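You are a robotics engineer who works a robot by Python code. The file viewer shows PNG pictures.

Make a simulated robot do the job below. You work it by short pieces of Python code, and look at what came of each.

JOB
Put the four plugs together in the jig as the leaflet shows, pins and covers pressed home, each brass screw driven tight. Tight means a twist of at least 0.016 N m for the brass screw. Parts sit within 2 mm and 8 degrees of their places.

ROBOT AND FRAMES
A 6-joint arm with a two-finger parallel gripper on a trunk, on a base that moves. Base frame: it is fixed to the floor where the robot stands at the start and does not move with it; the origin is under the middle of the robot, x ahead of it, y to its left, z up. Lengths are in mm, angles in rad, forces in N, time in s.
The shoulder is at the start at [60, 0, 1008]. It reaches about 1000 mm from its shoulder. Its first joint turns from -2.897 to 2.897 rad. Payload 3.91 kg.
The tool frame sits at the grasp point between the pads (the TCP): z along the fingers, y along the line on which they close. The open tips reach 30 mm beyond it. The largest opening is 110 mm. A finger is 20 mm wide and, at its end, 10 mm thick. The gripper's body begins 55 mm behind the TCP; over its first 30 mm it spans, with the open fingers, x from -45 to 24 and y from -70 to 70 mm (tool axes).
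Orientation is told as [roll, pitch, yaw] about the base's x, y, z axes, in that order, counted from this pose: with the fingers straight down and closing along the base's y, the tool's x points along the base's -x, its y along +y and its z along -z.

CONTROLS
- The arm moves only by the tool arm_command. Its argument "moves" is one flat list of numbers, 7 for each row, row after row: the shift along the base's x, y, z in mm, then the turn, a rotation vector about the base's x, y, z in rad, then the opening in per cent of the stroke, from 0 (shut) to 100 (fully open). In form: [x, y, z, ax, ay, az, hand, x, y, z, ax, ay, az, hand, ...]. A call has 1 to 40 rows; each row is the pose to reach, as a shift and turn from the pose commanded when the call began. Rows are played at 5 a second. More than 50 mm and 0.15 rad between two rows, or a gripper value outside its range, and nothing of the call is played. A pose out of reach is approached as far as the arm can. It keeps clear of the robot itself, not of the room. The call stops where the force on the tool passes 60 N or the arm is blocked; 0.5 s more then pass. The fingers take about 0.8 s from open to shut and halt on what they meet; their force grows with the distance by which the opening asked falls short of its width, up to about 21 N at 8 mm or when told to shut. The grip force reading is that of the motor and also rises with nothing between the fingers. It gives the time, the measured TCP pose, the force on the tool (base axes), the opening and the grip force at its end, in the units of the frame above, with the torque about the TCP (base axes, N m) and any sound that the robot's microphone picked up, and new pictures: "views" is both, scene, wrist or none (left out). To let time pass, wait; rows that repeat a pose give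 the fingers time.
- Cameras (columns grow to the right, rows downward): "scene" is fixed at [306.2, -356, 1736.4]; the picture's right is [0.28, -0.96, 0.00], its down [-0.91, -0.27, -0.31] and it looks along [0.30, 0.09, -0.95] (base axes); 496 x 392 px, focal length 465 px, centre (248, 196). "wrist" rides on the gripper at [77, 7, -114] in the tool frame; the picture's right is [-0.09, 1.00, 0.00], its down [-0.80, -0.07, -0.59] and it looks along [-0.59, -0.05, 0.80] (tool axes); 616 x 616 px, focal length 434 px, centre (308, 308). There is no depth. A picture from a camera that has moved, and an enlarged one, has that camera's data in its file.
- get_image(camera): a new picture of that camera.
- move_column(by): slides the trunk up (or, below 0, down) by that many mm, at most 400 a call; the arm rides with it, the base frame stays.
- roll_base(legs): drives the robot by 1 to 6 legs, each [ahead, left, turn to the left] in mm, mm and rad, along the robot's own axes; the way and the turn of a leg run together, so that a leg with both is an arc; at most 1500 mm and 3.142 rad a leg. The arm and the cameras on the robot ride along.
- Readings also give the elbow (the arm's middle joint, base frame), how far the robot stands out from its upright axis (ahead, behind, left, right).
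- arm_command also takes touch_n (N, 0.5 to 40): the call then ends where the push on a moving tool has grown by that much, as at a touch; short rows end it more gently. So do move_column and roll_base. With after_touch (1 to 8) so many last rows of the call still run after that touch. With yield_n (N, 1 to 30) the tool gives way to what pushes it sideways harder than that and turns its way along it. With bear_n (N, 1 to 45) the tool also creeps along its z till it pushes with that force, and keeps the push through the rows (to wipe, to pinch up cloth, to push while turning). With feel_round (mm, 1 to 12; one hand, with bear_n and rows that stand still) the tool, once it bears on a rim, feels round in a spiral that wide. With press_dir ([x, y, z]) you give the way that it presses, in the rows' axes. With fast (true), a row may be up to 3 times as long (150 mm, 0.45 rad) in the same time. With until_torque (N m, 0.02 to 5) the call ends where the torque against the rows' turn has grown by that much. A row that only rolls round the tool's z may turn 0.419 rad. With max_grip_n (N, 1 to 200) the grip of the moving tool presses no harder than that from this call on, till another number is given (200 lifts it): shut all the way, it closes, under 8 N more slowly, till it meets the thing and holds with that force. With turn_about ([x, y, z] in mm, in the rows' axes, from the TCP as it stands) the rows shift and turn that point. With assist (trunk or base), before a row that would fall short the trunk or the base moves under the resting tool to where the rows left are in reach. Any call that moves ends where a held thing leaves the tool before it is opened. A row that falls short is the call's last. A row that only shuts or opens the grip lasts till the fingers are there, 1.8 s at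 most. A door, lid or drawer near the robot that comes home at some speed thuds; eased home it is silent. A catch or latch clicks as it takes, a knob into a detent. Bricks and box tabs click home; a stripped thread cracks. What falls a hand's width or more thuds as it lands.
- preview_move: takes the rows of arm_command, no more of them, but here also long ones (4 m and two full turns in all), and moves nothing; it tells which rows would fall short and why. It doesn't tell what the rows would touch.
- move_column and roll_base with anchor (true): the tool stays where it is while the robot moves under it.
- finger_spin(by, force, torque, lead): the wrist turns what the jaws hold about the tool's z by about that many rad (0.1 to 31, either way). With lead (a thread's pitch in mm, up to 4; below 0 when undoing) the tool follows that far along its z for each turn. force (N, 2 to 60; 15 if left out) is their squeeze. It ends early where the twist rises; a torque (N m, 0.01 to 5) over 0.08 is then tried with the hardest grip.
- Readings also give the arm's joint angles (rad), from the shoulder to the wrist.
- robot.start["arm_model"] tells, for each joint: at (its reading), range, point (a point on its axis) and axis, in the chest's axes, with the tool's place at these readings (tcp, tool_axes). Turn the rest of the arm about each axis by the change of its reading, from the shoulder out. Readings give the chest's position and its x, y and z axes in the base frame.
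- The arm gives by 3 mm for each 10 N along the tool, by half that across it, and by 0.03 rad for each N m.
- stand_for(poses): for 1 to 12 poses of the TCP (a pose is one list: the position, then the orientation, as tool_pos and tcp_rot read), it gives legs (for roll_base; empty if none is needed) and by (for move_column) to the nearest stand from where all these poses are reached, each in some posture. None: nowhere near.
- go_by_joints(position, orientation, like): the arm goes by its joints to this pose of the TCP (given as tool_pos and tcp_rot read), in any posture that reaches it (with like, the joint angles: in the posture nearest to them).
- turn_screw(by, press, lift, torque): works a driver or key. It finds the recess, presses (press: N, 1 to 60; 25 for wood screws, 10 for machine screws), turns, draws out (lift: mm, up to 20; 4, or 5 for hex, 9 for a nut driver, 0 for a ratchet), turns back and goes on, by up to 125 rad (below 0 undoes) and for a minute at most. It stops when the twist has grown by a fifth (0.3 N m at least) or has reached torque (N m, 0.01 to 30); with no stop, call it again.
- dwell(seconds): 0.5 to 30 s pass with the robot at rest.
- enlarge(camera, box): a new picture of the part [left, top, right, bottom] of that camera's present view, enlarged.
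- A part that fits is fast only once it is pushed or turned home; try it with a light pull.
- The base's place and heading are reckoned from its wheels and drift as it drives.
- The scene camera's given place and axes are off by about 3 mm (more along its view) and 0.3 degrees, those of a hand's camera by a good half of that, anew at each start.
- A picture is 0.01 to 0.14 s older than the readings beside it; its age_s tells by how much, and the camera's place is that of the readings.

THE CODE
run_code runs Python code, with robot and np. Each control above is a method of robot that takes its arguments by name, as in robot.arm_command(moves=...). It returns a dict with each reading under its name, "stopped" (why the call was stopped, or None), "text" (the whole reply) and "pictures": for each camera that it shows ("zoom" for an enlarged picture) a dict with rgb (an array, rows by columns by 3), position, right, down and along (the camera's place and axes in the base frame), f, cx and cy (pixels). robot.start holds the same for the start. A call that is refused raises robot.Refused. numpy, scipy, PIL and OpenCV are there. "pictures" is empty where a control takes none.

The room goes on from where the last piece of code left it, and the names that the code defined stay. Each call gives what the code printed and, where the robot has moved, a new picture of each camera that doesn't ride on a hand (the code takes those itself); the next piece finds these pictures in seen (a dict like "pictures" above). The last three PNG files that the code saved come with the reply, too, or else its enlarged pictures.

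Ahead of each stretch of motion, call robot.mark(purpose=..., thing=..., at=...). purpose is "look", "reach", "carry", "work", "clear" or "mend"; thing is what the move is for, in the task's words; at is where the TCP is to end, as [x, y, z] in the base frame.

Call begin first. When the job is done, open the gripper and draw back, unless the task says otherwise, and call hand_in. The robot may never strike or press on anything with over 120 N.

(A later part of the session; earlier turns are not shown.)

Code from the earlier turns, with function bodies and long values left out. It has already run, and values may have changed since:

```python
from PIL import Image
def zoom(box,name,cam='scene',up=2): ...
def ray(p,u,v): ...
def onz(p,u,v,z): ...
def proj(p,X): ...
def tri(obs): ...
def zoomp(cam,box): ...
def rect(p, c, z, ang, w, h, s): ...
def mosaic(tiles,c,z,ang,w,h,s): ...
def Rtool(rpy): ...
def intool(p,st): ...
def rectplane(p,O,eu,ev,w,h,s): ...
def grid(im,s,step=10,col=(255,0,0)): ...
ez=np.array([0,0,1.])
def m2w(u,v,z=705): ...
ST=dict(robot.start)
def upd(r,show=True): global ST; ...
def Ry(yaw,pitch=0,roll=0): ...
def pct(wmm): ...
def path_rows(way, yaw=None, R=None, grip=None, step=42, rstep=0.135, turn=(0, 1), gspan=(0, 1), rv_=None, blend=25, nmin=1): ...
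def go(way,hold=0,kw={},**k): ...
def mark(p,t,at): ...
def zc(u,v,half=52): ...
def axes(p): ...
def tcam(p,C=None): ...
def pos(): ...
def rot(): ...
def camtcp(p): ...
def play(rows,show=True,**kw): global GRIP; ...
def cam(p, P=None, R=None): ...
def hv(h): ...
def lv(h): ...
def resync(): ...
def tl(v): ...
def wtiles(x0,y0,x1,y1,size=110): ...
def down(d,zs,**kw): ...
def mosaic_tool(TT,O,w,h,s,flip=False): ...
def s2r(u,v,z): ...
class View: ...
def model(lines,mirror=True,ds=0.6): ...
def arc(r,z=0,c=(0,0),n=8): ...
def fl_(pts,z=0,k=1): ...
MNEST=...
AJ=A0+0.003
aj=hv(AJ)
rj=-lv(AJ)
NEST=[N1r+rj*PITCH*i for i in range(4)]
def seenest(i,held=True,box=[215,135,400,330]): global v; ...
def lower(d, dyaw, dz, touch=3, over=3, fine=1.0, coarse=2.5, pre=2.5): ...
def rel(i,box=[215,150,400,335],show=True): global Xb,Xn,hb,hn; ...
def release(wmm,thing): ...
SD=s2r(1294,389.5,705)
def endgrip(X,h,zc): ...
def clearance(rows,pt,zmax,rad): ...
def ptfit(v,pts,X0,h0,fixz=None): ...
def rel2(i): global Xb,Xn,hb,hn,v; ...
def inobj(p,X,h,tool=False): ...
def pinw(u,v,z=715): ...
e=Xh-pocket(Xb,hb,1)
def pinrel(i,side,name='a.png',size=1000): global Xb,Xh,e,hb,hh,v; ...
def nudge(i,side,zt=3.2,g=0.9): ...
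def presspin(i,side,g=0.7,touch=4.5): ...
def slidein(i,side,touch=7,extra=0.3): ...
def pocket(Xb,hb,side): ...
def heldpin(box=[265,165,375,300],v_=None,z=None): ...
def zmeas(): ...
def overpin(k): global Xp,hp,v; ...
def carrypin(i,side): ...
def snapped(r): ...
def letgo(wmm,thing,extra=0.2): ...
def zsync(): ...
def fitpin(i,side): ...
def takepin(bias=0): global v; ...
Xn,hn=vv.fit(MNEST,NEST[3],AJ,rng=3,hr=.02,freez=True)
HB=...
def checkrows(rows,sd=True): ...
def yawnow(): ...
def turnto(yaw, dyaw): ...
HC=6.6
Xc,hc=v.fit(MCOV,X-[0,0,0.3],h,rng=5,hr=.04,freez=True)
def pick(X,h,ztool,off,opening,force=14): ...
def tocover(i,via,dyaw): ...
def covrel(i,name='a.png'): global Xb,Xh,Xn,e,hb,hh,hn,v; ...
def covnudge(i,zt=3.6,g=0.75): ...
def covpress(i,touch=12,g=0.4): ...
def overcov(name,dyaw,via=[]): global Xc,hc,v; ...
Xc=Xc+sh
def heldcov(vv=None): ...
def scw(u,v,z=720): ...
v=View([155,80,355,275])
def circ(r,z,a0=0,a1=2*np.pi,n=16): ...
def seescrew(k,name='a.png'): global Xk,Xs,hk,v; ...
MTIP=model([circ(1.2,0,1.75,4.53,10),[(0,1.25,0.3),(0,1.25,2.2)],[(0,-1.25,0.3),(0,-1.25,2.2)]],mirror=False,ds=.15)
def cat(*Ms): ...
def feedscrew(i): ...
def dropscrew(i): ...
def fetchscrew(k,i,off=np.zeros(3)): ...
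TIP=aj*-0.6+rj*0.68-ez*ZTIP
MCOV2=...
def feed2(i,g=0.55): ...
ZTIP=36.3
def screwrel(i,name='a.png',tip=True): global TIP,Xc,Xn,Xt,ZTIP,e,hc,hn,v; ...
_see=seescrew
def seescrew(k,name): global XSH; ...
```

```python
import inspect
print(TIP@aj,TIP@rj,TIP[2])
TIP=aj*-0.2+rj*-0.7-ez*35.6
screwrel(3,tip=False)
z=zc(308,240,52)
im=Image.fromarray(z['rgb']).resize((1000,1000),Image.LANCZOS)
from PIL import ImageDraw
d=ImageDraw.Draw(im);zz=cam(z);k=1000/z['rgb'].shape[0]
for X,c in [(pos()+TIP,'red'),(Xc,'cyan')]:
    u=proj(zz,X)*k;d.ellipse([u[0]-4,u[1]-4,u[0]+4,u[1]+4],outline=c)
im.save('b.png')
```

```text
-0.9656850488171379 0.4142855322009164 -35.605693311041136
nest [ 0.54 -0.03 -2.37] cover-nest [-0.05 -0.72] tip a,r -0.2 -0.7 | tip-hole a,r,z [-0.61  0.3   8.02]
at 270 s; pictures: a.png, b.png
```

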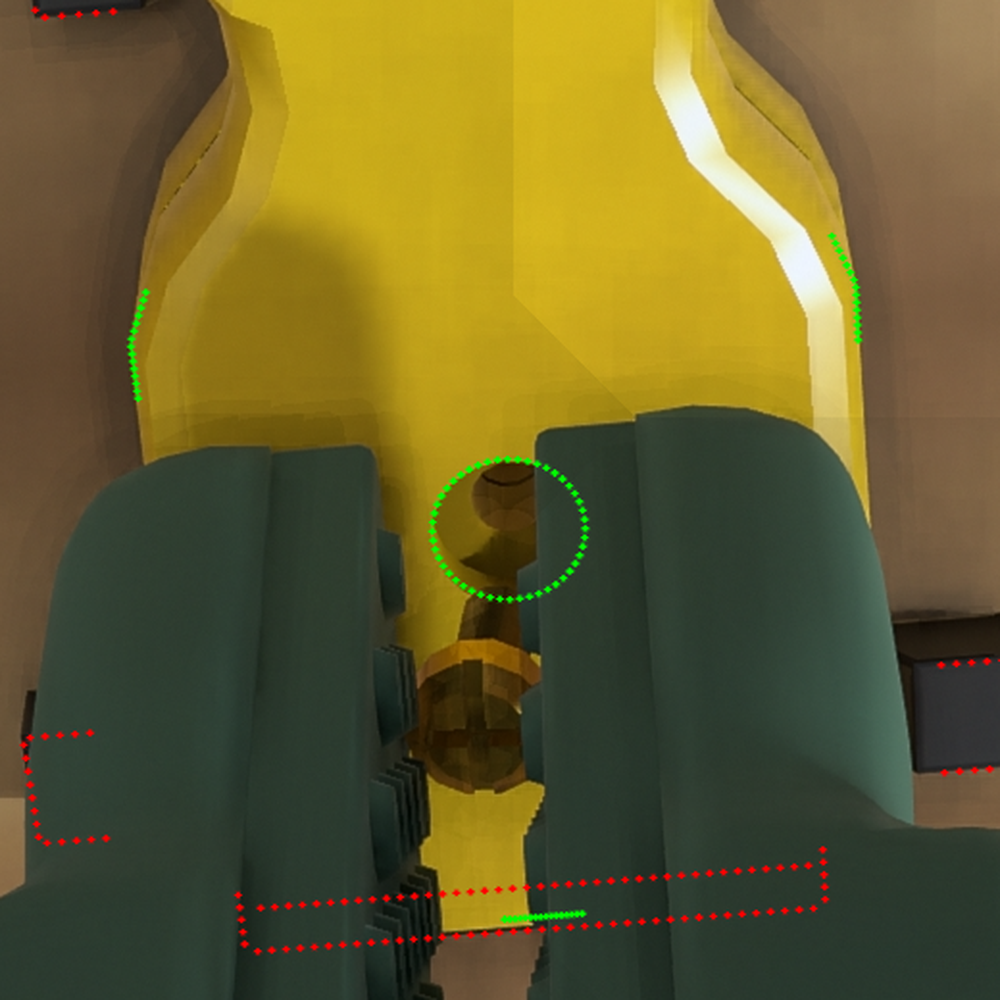

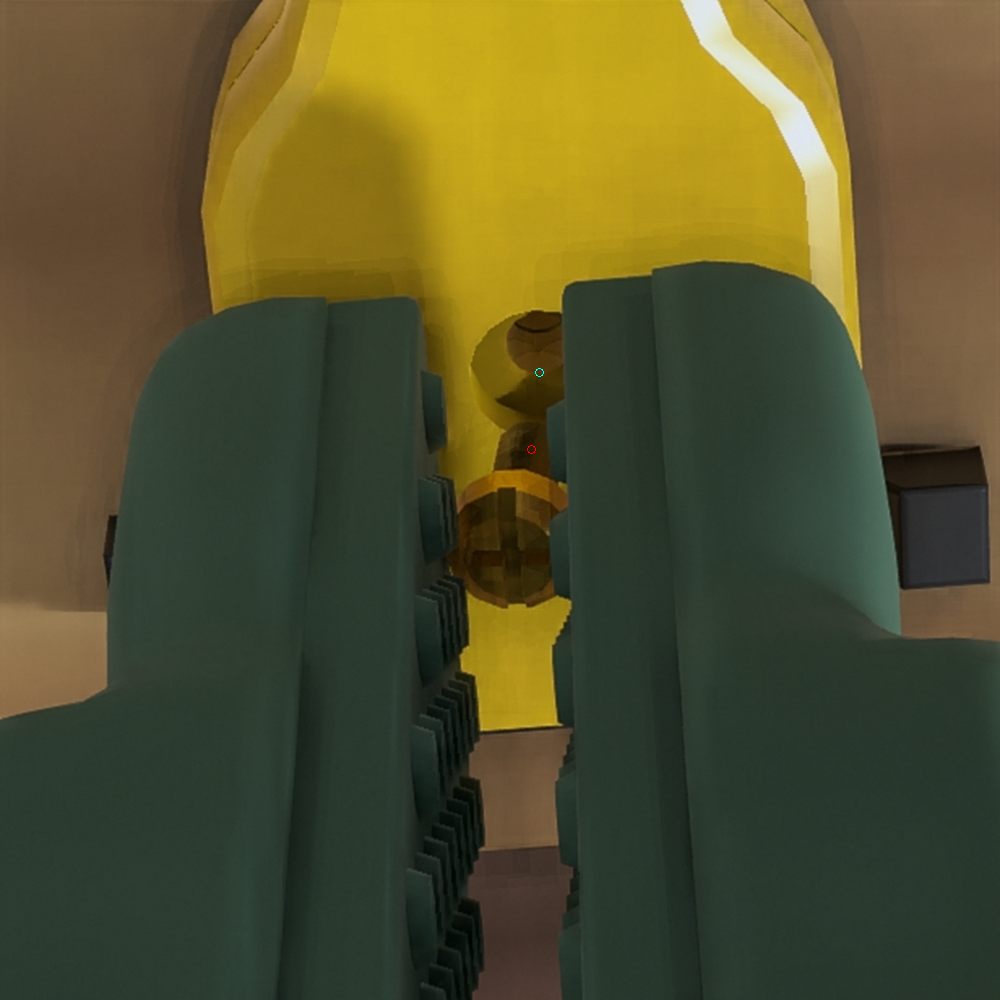

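```python
mark('carry','brass screw',pos()-[0,0,12])
d=-e*0.75;dz=e[2]+0.8
r=play([[d[0],d[1],-dz*f,0,0,0,0] for f in (0.4,0.75,1.0)])
screwrel(3,tip=False)
z=zc(308,240,52);Image.fromarray(z['rgb']).resize((1000,1000),Image.LANCZOS).save('b.png')
```

```text
t 271.0 pos [503.9, -358.0, 759.1] rot [0.003, 0.0, -0.608] F [0.7, -1.1, 0.0] w 3.7 g 20.7 stop None {}
  cmd [ 504.3 -358.8  757.8] read-cmd [-0.4  0.8  1.3] cam-cmd [-0.3 -0.5  2.8] mrad [ 2.5 -1.7  0.2] [ 0.2 -2.4  2.5]
nest [ 0.25  0.3  -1.52] cover-nest [-0.03 -0.62] tip a,r -0.2 -0.7 | tip-hole a,r,z [ 0.26  0.09 -1.65]
at 271 s; pictures: scene, a.png, b.png
```

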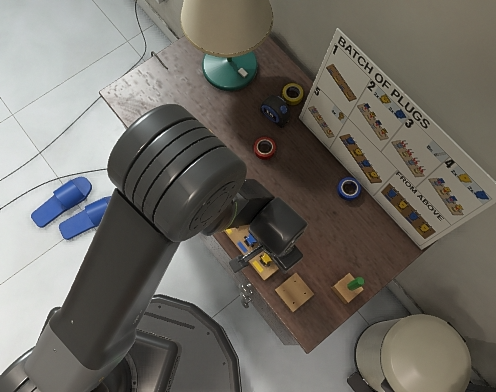

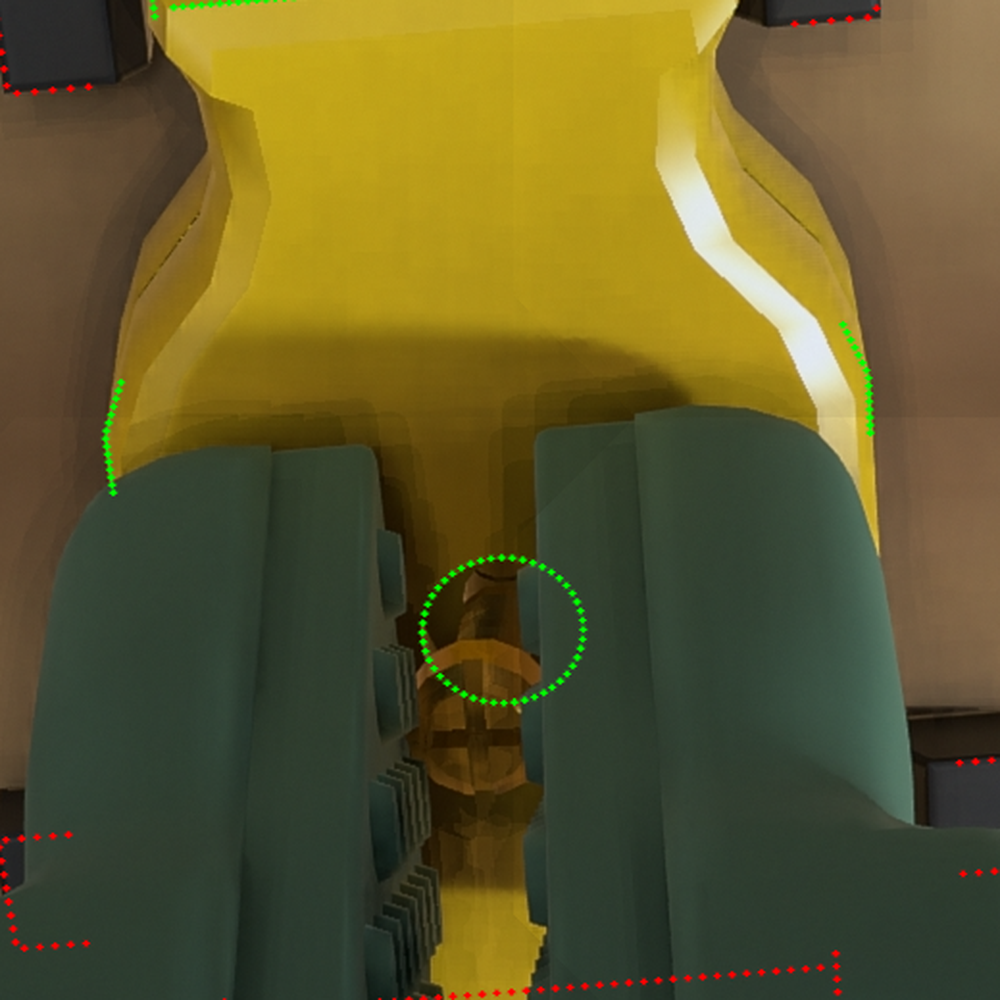

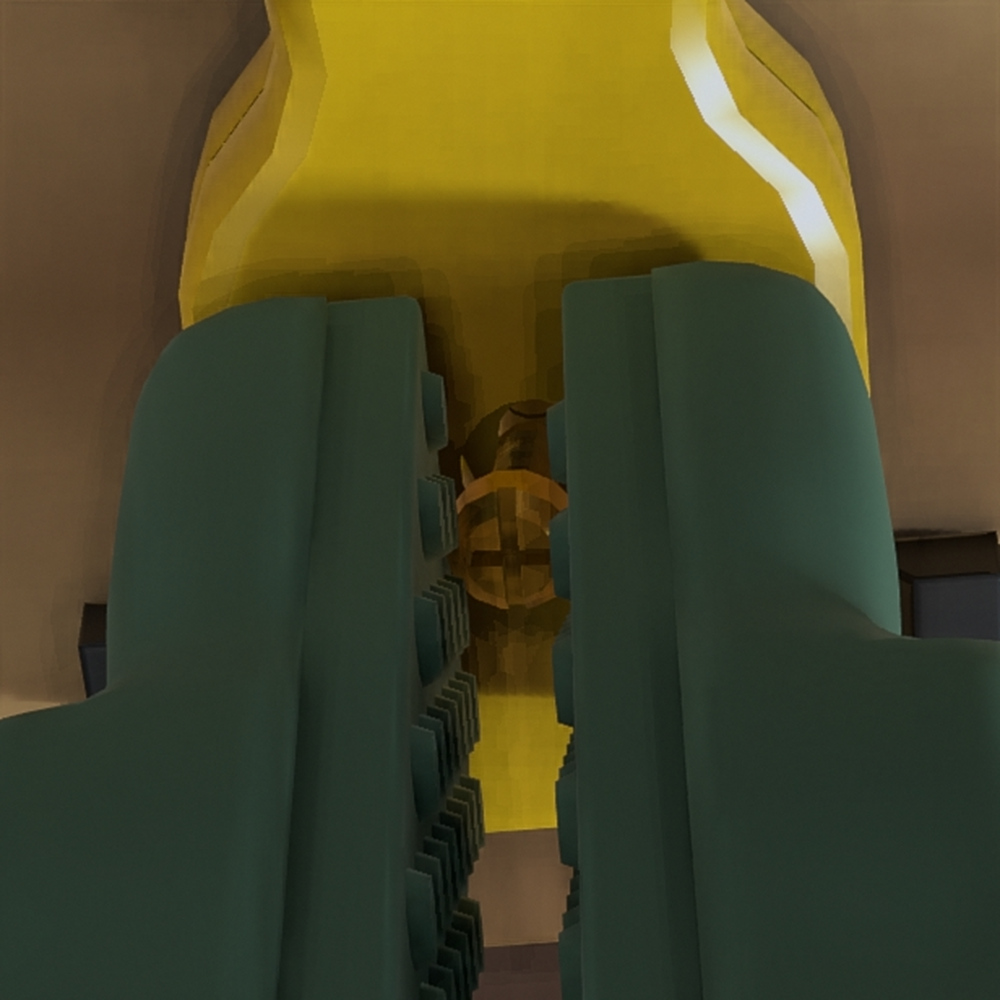

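```python
feed2(3)
```

```text
t 272.8 pos [503.2, -359.6, 756.2] rot [0.003, 0.002, -0.608] F [0.2, -0.1, 0.9] w 3.7 g 21.2 stop stopped in row 6: the force on the tool changed by as much as was asked; the commanded pose now lies on the row's line, as far along as the tool got {}
  cmd [ 504.2 -358.7  752.2] read-cmd [-1.  -0.9  4. ] cam-cmd [-0.  -1.4  4.3] mrad [ 3.6 -0.1  0.2] [ 2.2 -2.4  0.9]
nest [ 0.64  0.19 -0.05] cover-nest [-0.41 -0.31] tip a,r -0.2 -0.7 | tip-hole a,r,z [ 0.1  -0.14 -5.08]
at 273 s; pictures: scene, a.png, b.png
```

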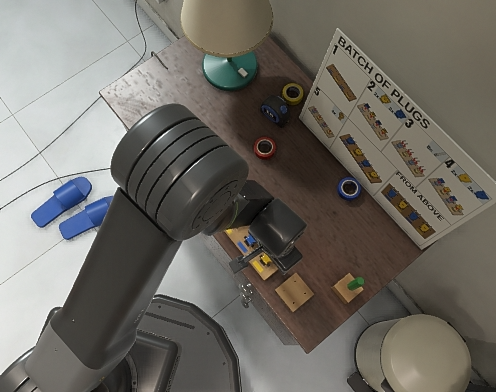

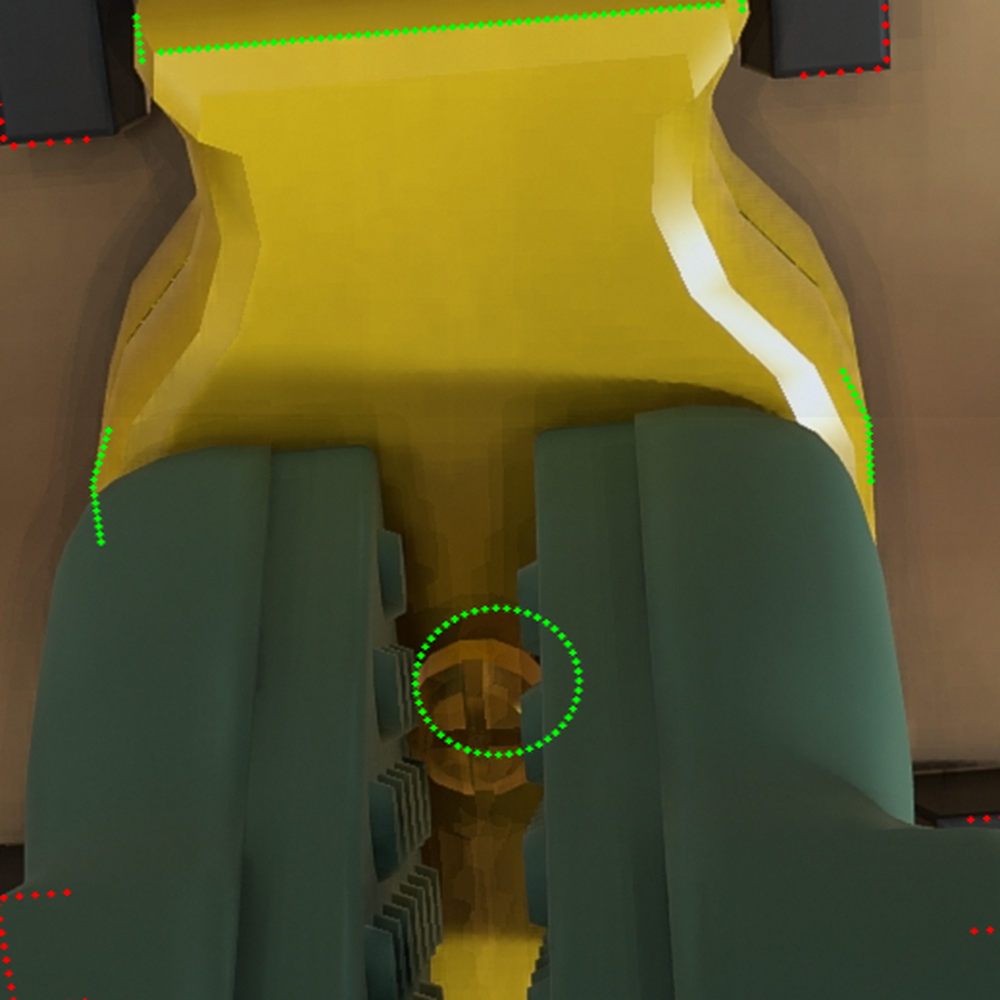

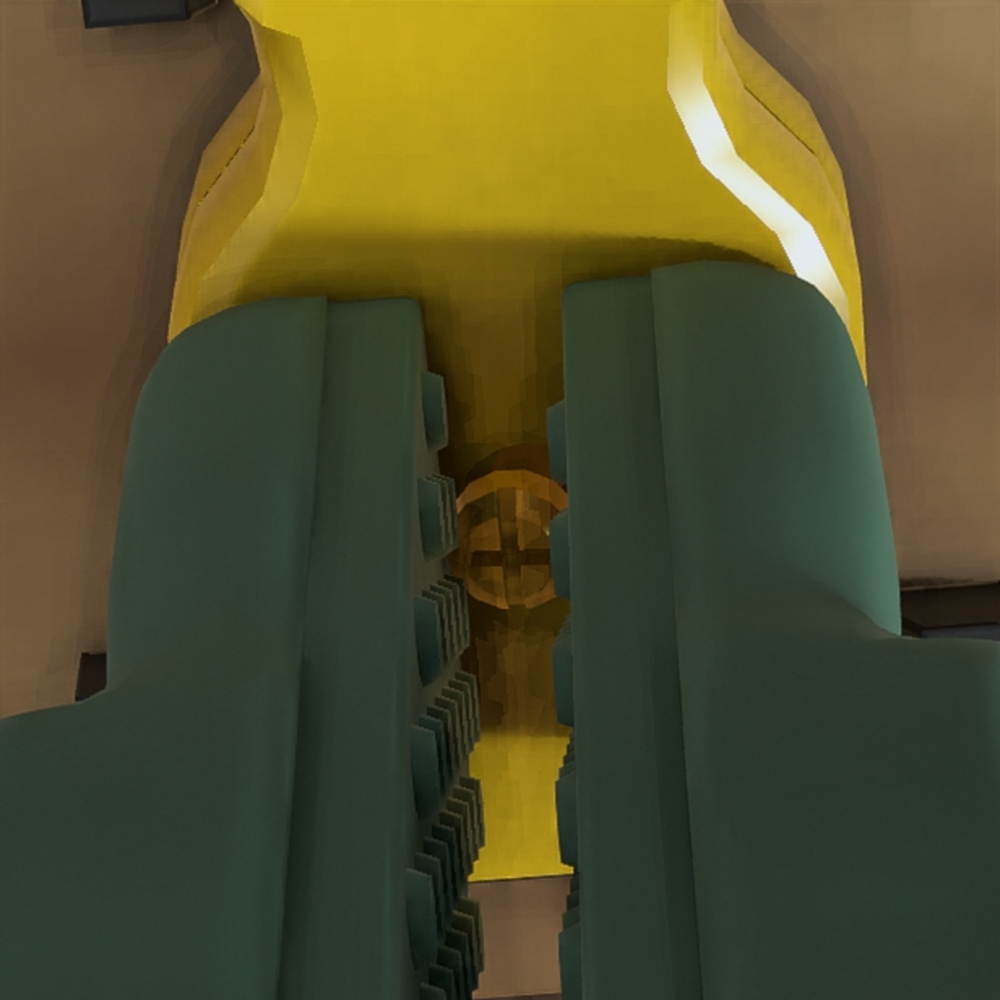

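```python
dropscrew(3)
```

```text
t 273.9 pos [503.6, -359.5, 756.4] rot [0.003, 0.002, -0.608] F [0.7, -0.4, -0.4] w 9.8 g 0.0 stop None {'mean force': [-0.46, -0.3, 0.01]}
  cmd [ 504.2 -358.7  756. ] read-cmd [-0.6 -0.8  0.4] cam-cmd [-1.  -1.1  0.4] mrad [ 3.6 -0.1  0.2] [ 4.5 -1.2  3.1]
at 274 s; pictures: scene, d.png
```

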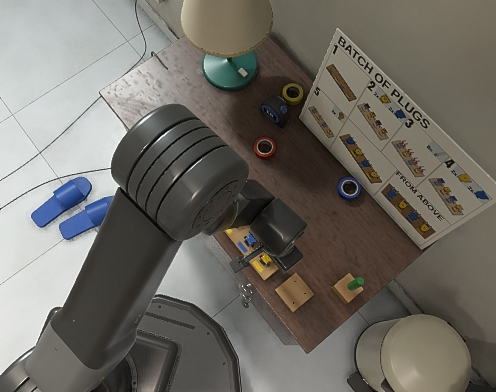

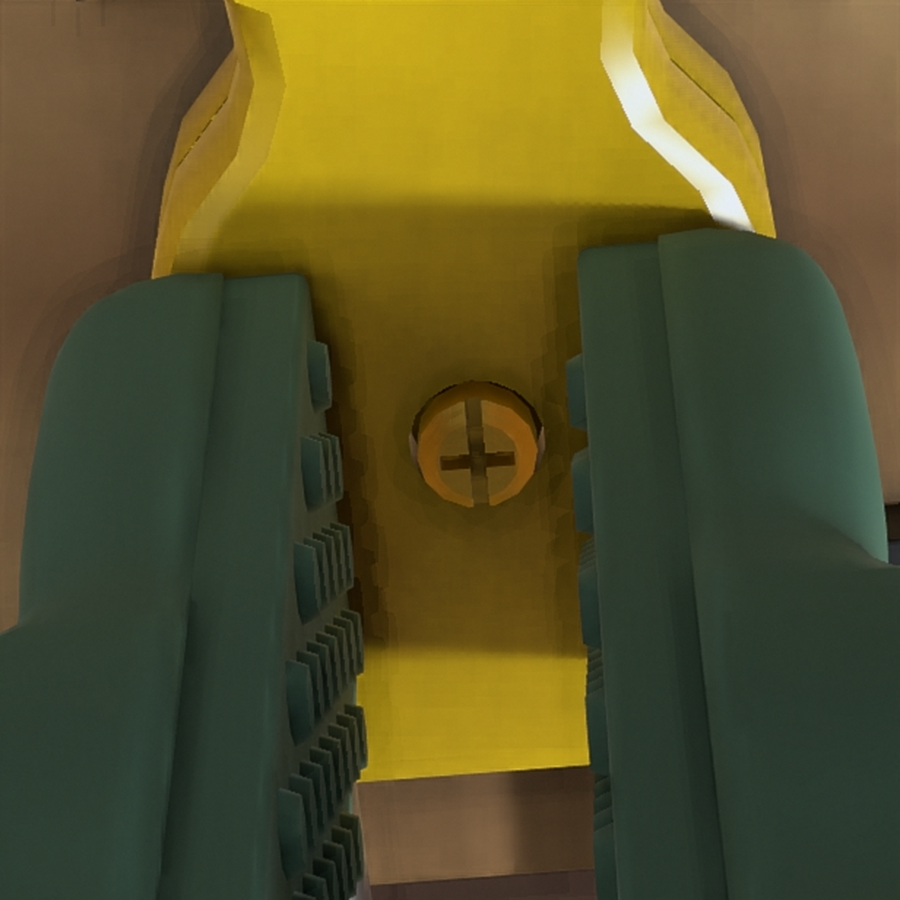

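```python
z1=zoomp('scene',[322,258,382,318]);Image.fromarray(z1['rgb']).resize((900,900),Image.LANCZOS).save('a.png')
z2=zoomp('scene',[290,20,496,255]);Image.fromarray(z2['rgb']).resize((1030,1175),Image.LANCZOS).save('b.png')
print(ST['text'])
for j in robot.start['arm_model']['joints'] if 'joints' in robot.start['arm_model'] else [robot.start['arm_model']]: print(j)
print(SD)
```

```text
time: 273.9
tool_pos: [503.6, -359.5, 756.4]
tcp_rot: [0.003, 0.002, -0.608]
ft_force: [0.7, -0.4, -0.4]
mean force: [-0.46, -0.3, 0.01]
torque: [0.05, 0.02, 0.03]
width: 9.8
grip_force: 0.0
joint angles: [0.485, 0.916, 0.0, 1.791, 0.01, 0.436, 0.112]
elbow: [438.1, -252.8, 1312.3]
joints allow a turn about the tool's z of: [2.793, -3.142]
trunk travel left (down, up): [-423.0, 117.0]
robot x, y, heading: [101.7, -108.7, -0.001]
stands out: [489.0, 280.0, 280.0, 312.0]
chest position: [106.6, -108.3, 1007.4]
chest axes: [[1.0, -0.0003, -0.0011], [0.0003, 1.0, 0.0009], [0.0011, -0.0009, 1.0]]
stops so far: 1, the hardest at 87 N
{'at': [-0.64979, 0.54699, 0.0, 1.64986, 0.0, 0.94457, 0.64961], 'range': [[-2.86234, 2.86234], [-1.46608, 2.05949], [0.0, 0.0], [0.03491, 2.6529], [-2.86234, 2.86234], [-2.00713, 2.00713], [-3.00197, 3.00197]], 'point': [[59.4, -0.7, -179.8], [59.2, -0.8, 0.2], [112.6, 39.7, 110.4], [203.1, 108.3, 393.6], [254.1, 147.1, 285.7], [451.6, 215.4, 142.4], [451.6, 215.5, 72.4]], 'axis': [[0.0007, 0.0008, -1.0], [-0.6049, 0.7963, 0.0002], [0.0, 0.0, 0.0], [-0.6049, 0.7963, 0.0002], [0.6457, 0.4907, -0.5851], [-0.6049, 0.7963, 0.0002], [0.0008, 0.0008, -1.0]], 'slides': [False, False, False, False, False, False, False], 'tcp': [451.7, 215.6, -62.6], 'tool_axes': [[-1.0, -0.0001, -0.0008], [-0.0001, 1.0, 0.0008], [0.0008, 0.0008, -1.0]]}
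[ 476.92102299 -530.25215403  705.        ]
at 274 s; pictures: a.png, b.png
```

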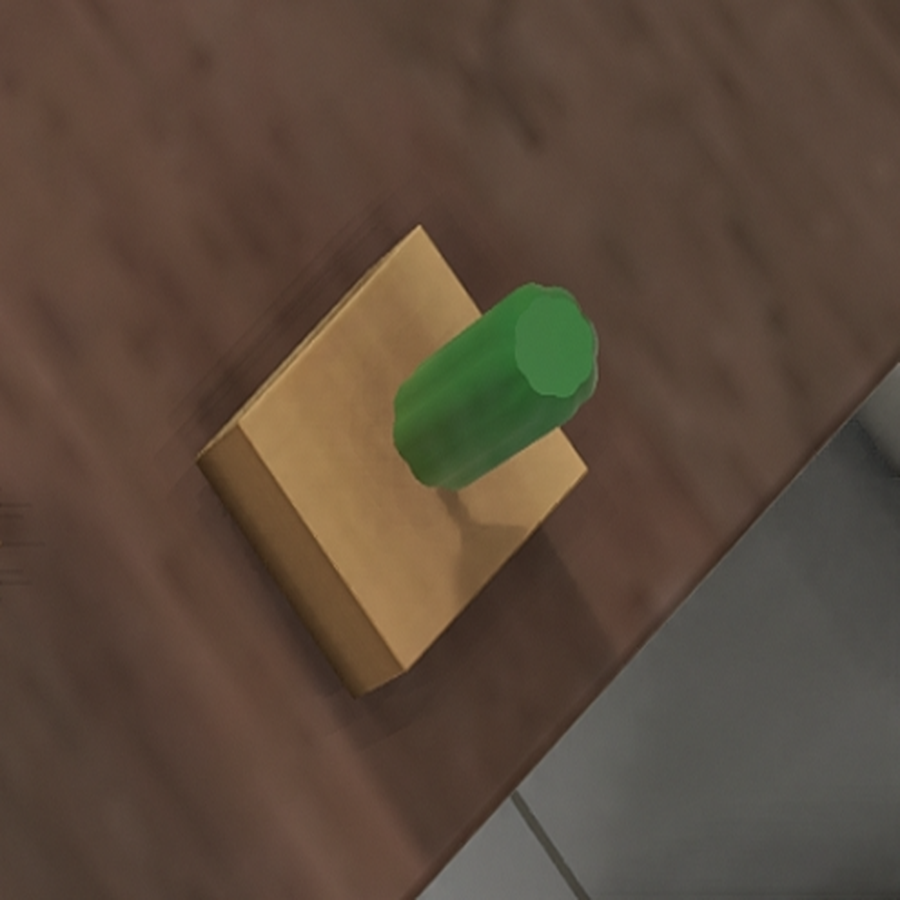

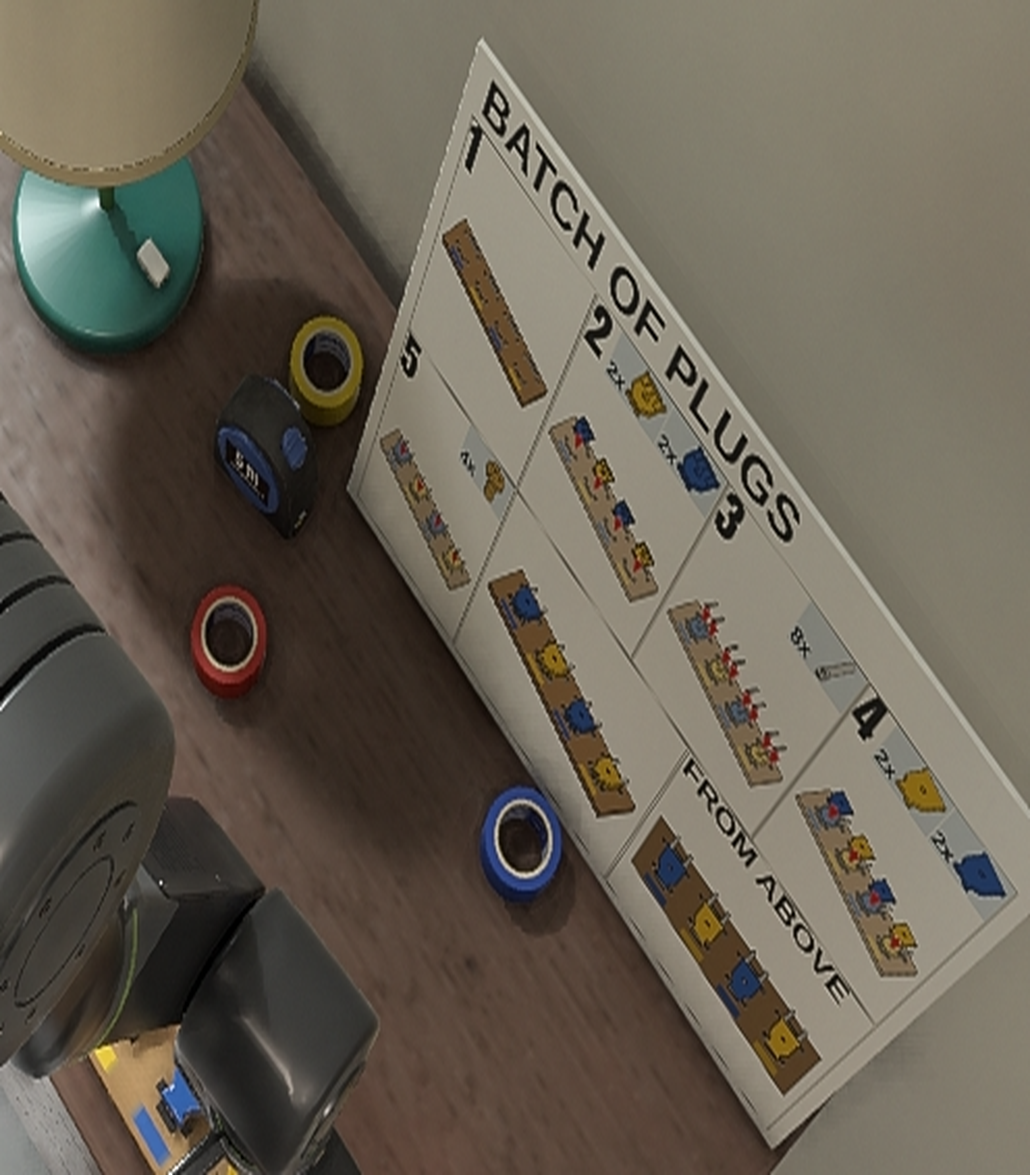

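```python
print(np.round(HB.min(0)),np.round(HB.max(0)))
H=np.array([SD[0],SD[1],895.])
mark('reach','screwdriver',[SD[0],SD[1],812])
p=pos()
rows=path_rows([p+[0,0,45],[p[0]*.7+H[0]*.3,p[1]*.7+H[1]*.3,897],H],yaw=AJ,grip=pct(36),gspan=(0.2,0.9),blend=60)
checkrows(rows)
for q in rows: print(np.round(p+q[:3]),round(np.linalg.norm((p+q[:3])[:2]-SD[:2])))
r=play(rows)
Image.fromarray(r['pictures']['wrist']['rgb']).save('a.png')
z=zc(308,230,104);Image.fromarray(z['rgb']).resize((1000,1000),Image.LANCZOS).save('b.png')
```

```text
[ -47.  -70. -142.] [101.  70. -55.]
clear of driver, leaflet, lamp [ 81. 188. 313.]
[ 504. -359.  779.] 174
[ 503. -366.  810.] 166
[ 501. -382.  843.] 151
[ 497. -405.  875.] 127
[ 491. -440.  893.] 92
[ 486. -476.  896.] 55
[ 481. -507.  895.] 23
[ 477. -530.  895.] 0
t 276.6 pos [478.3, -528.9, 895.3] rot [0.001, -0.002, -0.609] F [-1.1, 0.3, -0.1] w 35.6 g 0.1 stop None {}
  cmd [ 476.9 -530.3  895. ] read-cmd [1.4 1.4 0.3] cam-cmd [ 0.3 -0.6  1.3] mrad [-0.3 -2.2 -0.8] [-1.7 -3.3 -0.9]
at 277 s; pictures: scene, a.png, b.png
```

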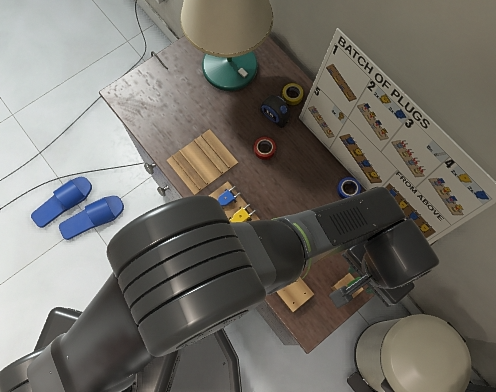

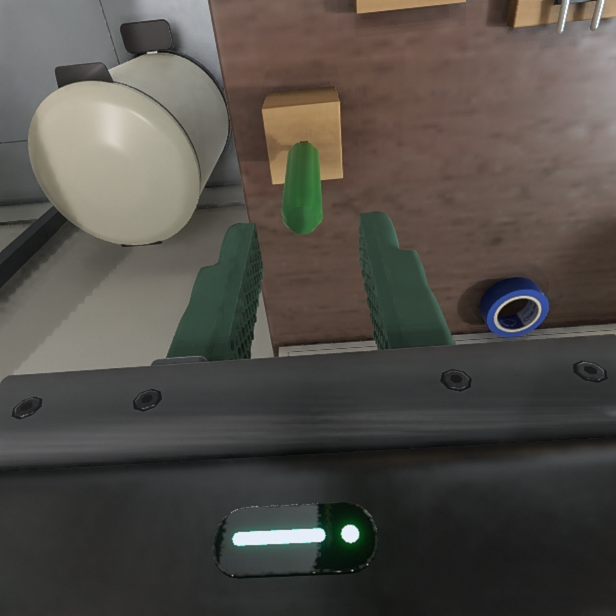

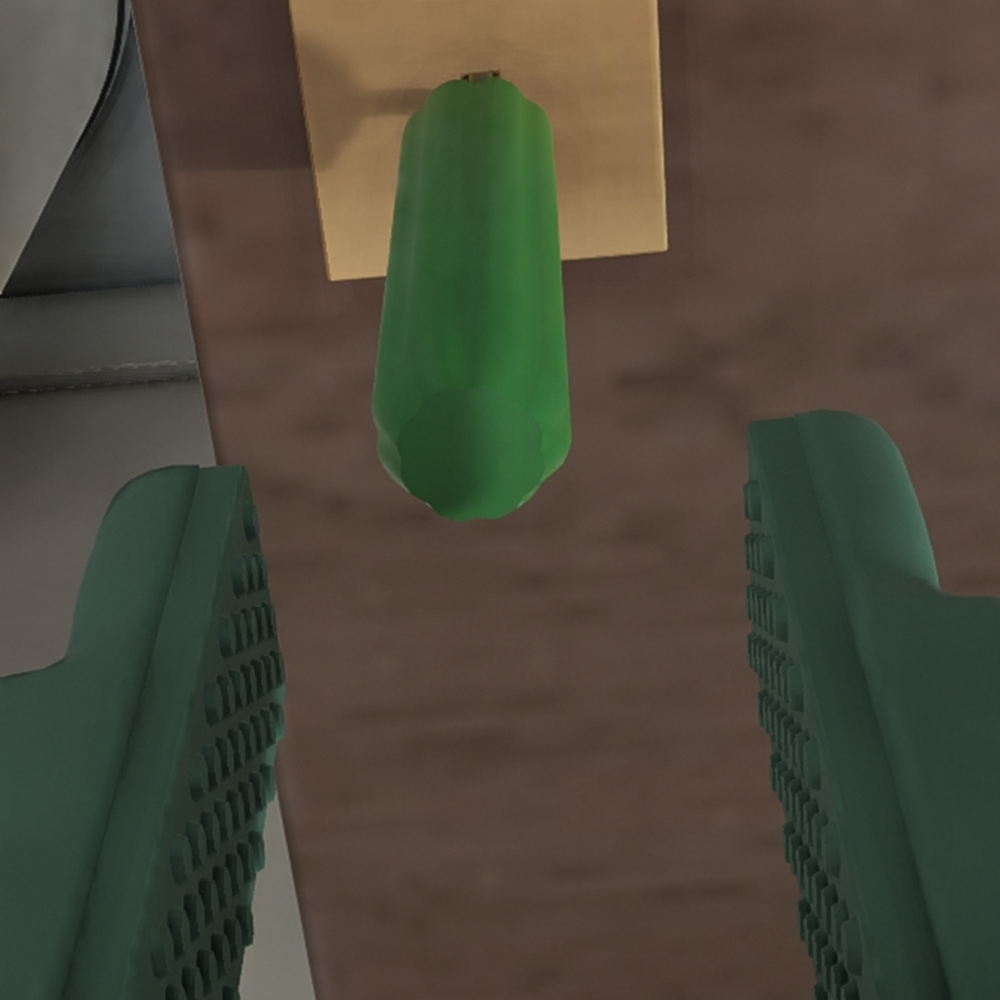

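```python
za=zc(303,135,52);zb=zc(303,200,52)
print(za['rgb'].shape)
Image.fromarray(za['rgb']).resize((1000,1000),Image.LANCZOS).save('a.png')
Image.fromarray(zb['rgb']).resize((1000,1000),Image.LANCZOS).save('b.png')
za=cam(za);zb=cam(zb)
```

```text
(616, 616, 3)
at 277 s; pictures: a.png, b.png
```

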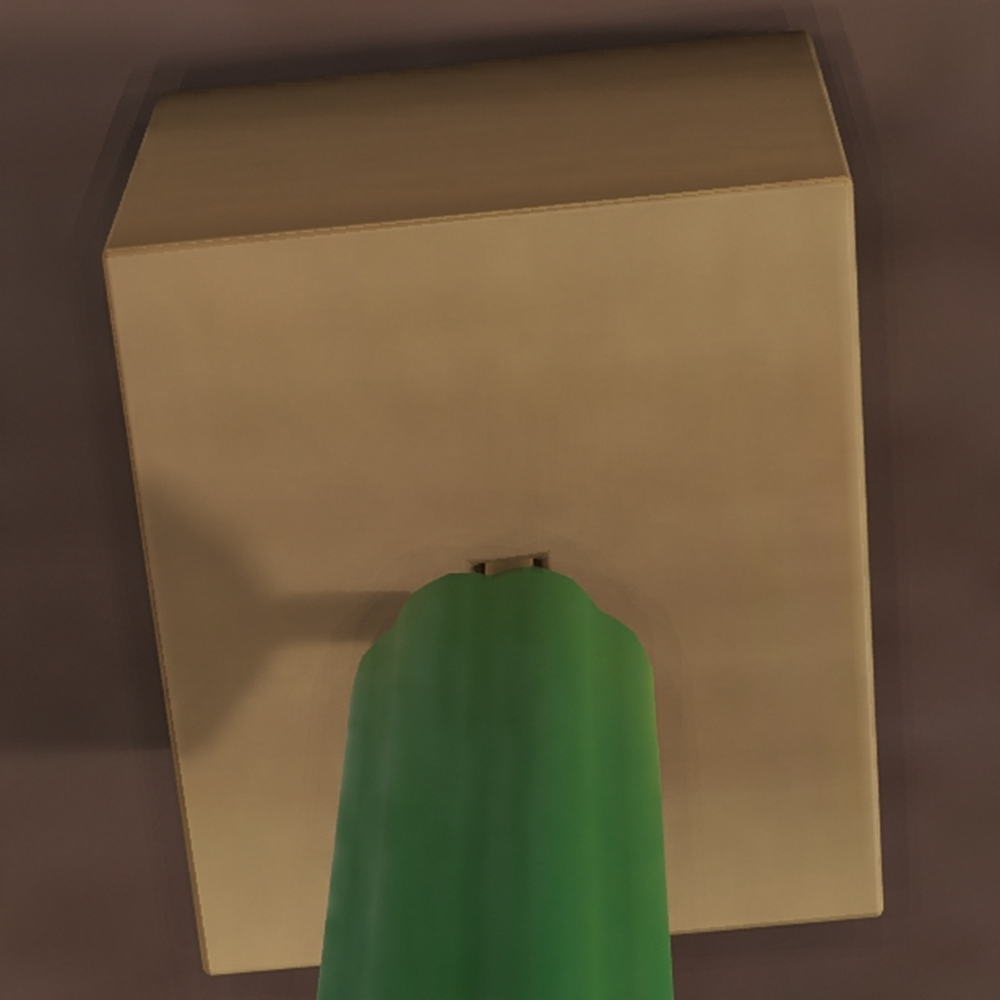

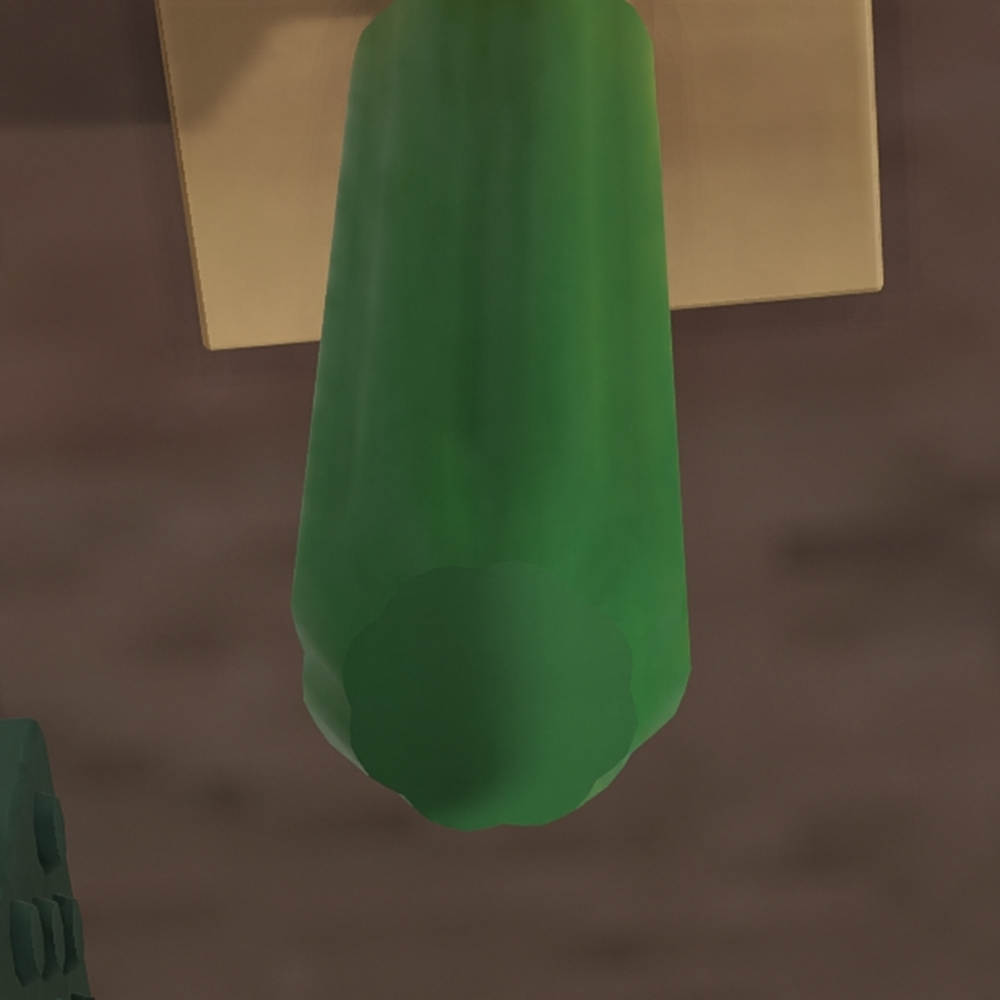

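```python
k=0.616
bot=[onz(za,u*k,v*k,700) for u,v in [(158,98),(810,31)]]
print('bottom',np.round(bot,1),np.linalg.norm(bot[0]-bot[1]))
cs=[(103,251),(852,177),(884,915),(207,976)]
for zt in (738,740,742,744,746):
    C=np.array([onz(za,u*k,v*k,zt) for u,v in cs])
    print(zt,np.round(C[0]-bot[0],1),np.round(C[1]-bot[1],1),np.round(np.linalg.norm(np.roll(C,1,0)-C,axis=1),1),np.round(C.mean(0),1), 'head',np.arctan2(*(C[3]-C[0])[1::-1]))
    hl=[onz(za,u*k,v*k,zt) for u,v in [(470,559),(549,551)]]
    print('   hole near edge',np.round([(h-C.mean(0))@aj for h in hl],2),np.round([(h-C.mean(0))@rj for h in hl],2))
for zt in (845,848,851,854,857):
    T=onz(zb,490*k,696*k,zt); w_=np.linalg.norm(onz(zb,343*k,696*k,zt)-onz(zb,637*k,696*k,zt))
    print(zt,np.round(T,1),'a,r vs SD',round((T-SD)@aj,1),round((T-SD)@rj,1),'top width',round(w_,1))
# scene view
ks=z1['rgb'].shape[0]/900;ks2=z1['rgb'].shape[1]/900
print(z1['rgb'].shape)
cs1=[(238,424),(420,224),(589,467),(404,671)]
Cs=np.array([onz(z1,u*ks2,v*ks,742) for u,v in cs1]);print(np.round(Cs.mean(0),1),np.round(np.linalg.norm(np.roll(Cs,1,0)-Cs,axis=1),1))
for zt in (845,848,851,854,857):
    T=onz(z1,554*ks2,345*ks,zt)-Cs.mean(0);print(zt,round(T@aj,1),round(T@rj,1),'w',np.round(np.linalg.norm(onz(z1,515*ks2,345*ks,zt)-onz(z1,594*ks2,345*ks,zt)),1))
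```

```text
bottom [[ 444.2 -537.5  700. ]
 [ 469.1 -501.5  700. ]] 43.698601578319824
738 [ 0.9 -1.5 38. ] [ 1.6 -0.6 38. ] [44.7 44.8 44.7 44.8] [ 476.3 -533.2  738. ] head -0.6059730953488883
   hole near edge [-2.61 -2.65] [ 2.36 -2.59]
740 [ 0.7 -1.  40. ] [ 1.2 -0.4 40. ] [44.4 44.5 44.4 44.5] [ 475.8 -532.9  740. ] head -0.6059730953488891
   hole near edge [-2.59 -2.63] [ 2.34 -2.57]
742 [ 0.5 -0.6 42. ] [ 0.8 -0.3 42. ] [44.1 44.2 44.1 44.1] [ 475.4 -532.5  742. ] head -0.60597309534889
   hole near edge [-2.57 -2.61] [ 2.33 -2.55]
744 [ 0.3 -0.2 44. ] [ 0.4 -0.1 44. ] [43.7 43.8 43.7 43.8] [ 475.  -532.1  744. ] head -0.6059730953488888
   hole near edge [-2.55 -2.59] [ 2.31 -2.53]
746 [ 0.1  0.2 46. ] [ 0.1  0.  46. ] [43.4 43.5 43.4 43.5] [ 474.6 -531.7  746. ] head -0.6059730953488867
   hole near edge [-2.53 -2.57] [ 2.29 -2.51]
845 [ 475.5 -532.9  845. ] a,r vs SD 0.3 3.0 top width 12.3
848 [ 474.4 -532.   848. ] a,r vs SD -1.0 2.9 top width 12.1
851 [ 473.4 -531.1  851. ] a,r vs SD -2.4 2.7 top width 11.9
854 [ 472.3 -530.1  854. ] a,r vs SD -3.8 2.5 top width 11.7
857 [ 471.3 -529.2  857. ] a,r vs SD -5.2 2.4 top width 11.4
(392, 496, 3)
[ 479.1 -527.7  742. ] [43.7 44.4 44.  44.7]
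845 1.3 0.6 w 12.7
848 0.5 0.5 w 12.6
851 -0.3 0.4 w 12.6
854 -1.1 0.2 w 12.5
857 -1.9 0.1 w 12.5
at 277 s; pictures: none, as the robot has not moved
```

```python
BLK=np.array([474.8,-531.9,745.])
zb0=zb
r=go([[474.8,-532.3,848]],step=20)
z=zc(308,270,104);zb=cam(z);Image.fromarray(z['rgb']).resize((1000,1000),Image.LANCZOS).save('b.png')
z=zc(303,165,52);za=cam(z);Image.fromarray(z['rgb']).resize((1000,1000),Image.LANCZOS).save('a.png')
```

```text
t 277.6 pos [474.5, -531.5, 847.2] rot [0.001, 0.0, -0.609] F [0.0, 0.5, 0.6] w 35.6 g 0.1 stop None {}
  cmd [ 474.8 -532.3  848. ] read-cmd [-0.3  0.8 -0.8] cam-cmd [ 0.4 -1.6  1.7] mrad [ 0.8 -0.6 -0.8] [-1.1 -3.5 -0. ]
at 278 s; pictures: scene, b.png, a.png
```

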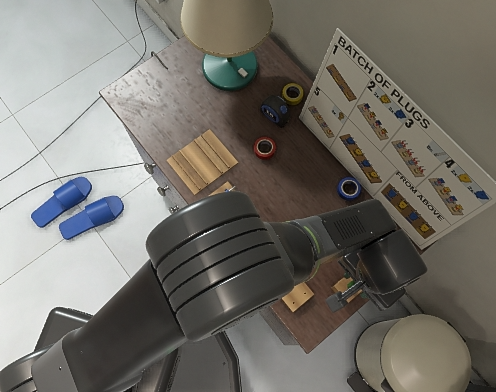

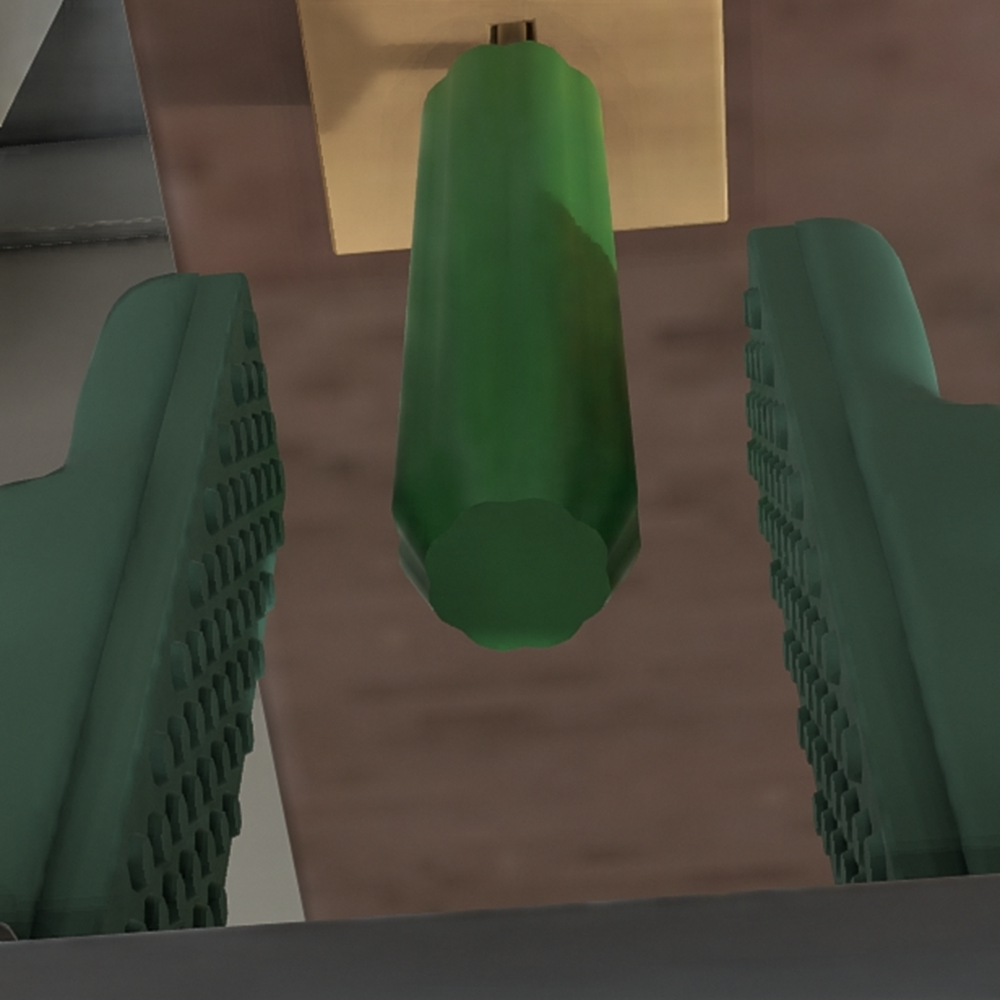

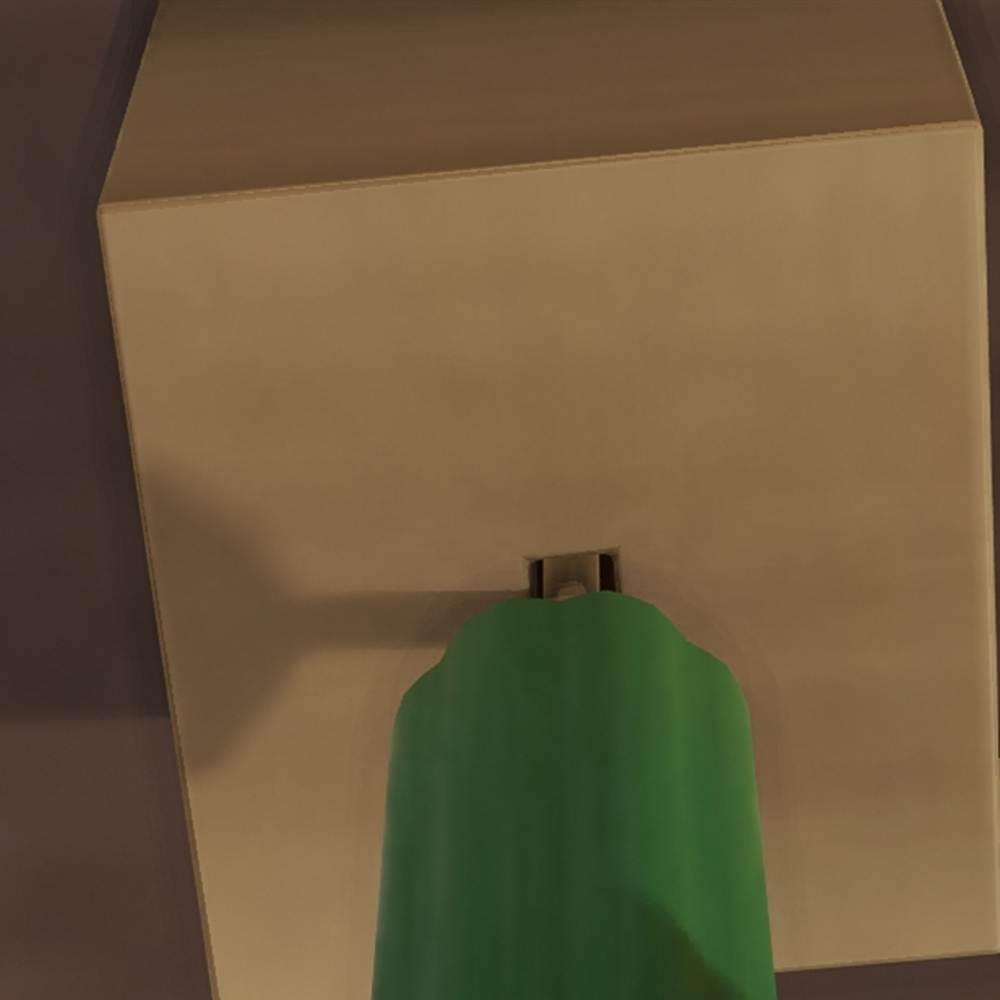

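```python
from scipy.optimize import least_squares
hb=-0.606;a_=hv(hb)[:3] if len(hv(hb))==3 else np.r_[hv(hb),0];r_=np.array([np.sin(hb),-np.cos(hb),0])
W=43.7/2
def corners(c): return [c-a_*W+r_*W,c-a_*W-r_*W,c+a_*W-r_*W,c+a_*W+r_*W]
def res(x):
    C=corners(x)
    return np.r_[proj(za,C[0])-np.array([97,207])*k,proj(za,C[1])-np.array([982,120])*k,(proj(zb,C[2])-np.array([730,221])*k)*2,(proj(zb,C[3])-np.array([335,255])*k)*2]
s=least_squares(res,BLK);print(np.round(s.x,2),np.round(s.fun,1))
B2=s.x
# shift of second camera so that the block is at BLK
q=dict(zb);q['position']=zb['position']+(BLK-B2)
T,er=tri([(zb0,490*k,696*k),(q,518*k,574*k)]);print(np.round(T,1),er,'lean a,r',(T-BLK)@aj,(T-BLK)@rj)
for zt in (844,846,848,850):
    T2=onz(q,518*k,574*k,zt);print(zt,round((T2-BLK)@aj,1),round((T2-BLK)@rj,1),np.linalg.norm(onz(q,428*k,574*k,zt)-onz(q,609*k,574*k,zt)), np.linalg.norm(onz(zb0,343*k,696*k,zt)-onz(zb0,637*k,696*k,zt)))
```

```text
[ 476.1  -532.11  744.85] [ 0.4 -1.2  0.3  0.1 -1.4  0.9  0.6  0.3]
[ 477.1 -534.4  840.2] [array([ 0.6, -0.1]), array([-0.4,  0.1])] lean a,r 3.338801880187958 0.6832542415402953
844 0.9 0.5 12.055257597319976 12.418720413577296
846 -0.5 0.4 11.847673605663427 12.266343475987432
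848 -1.8 0.3 11.640089614006877 12.113966538397479
850 -3.1 0.2 11.432505622350382 11.96158960080765
at 278 s; pictures: none, as the robot has not moved
```

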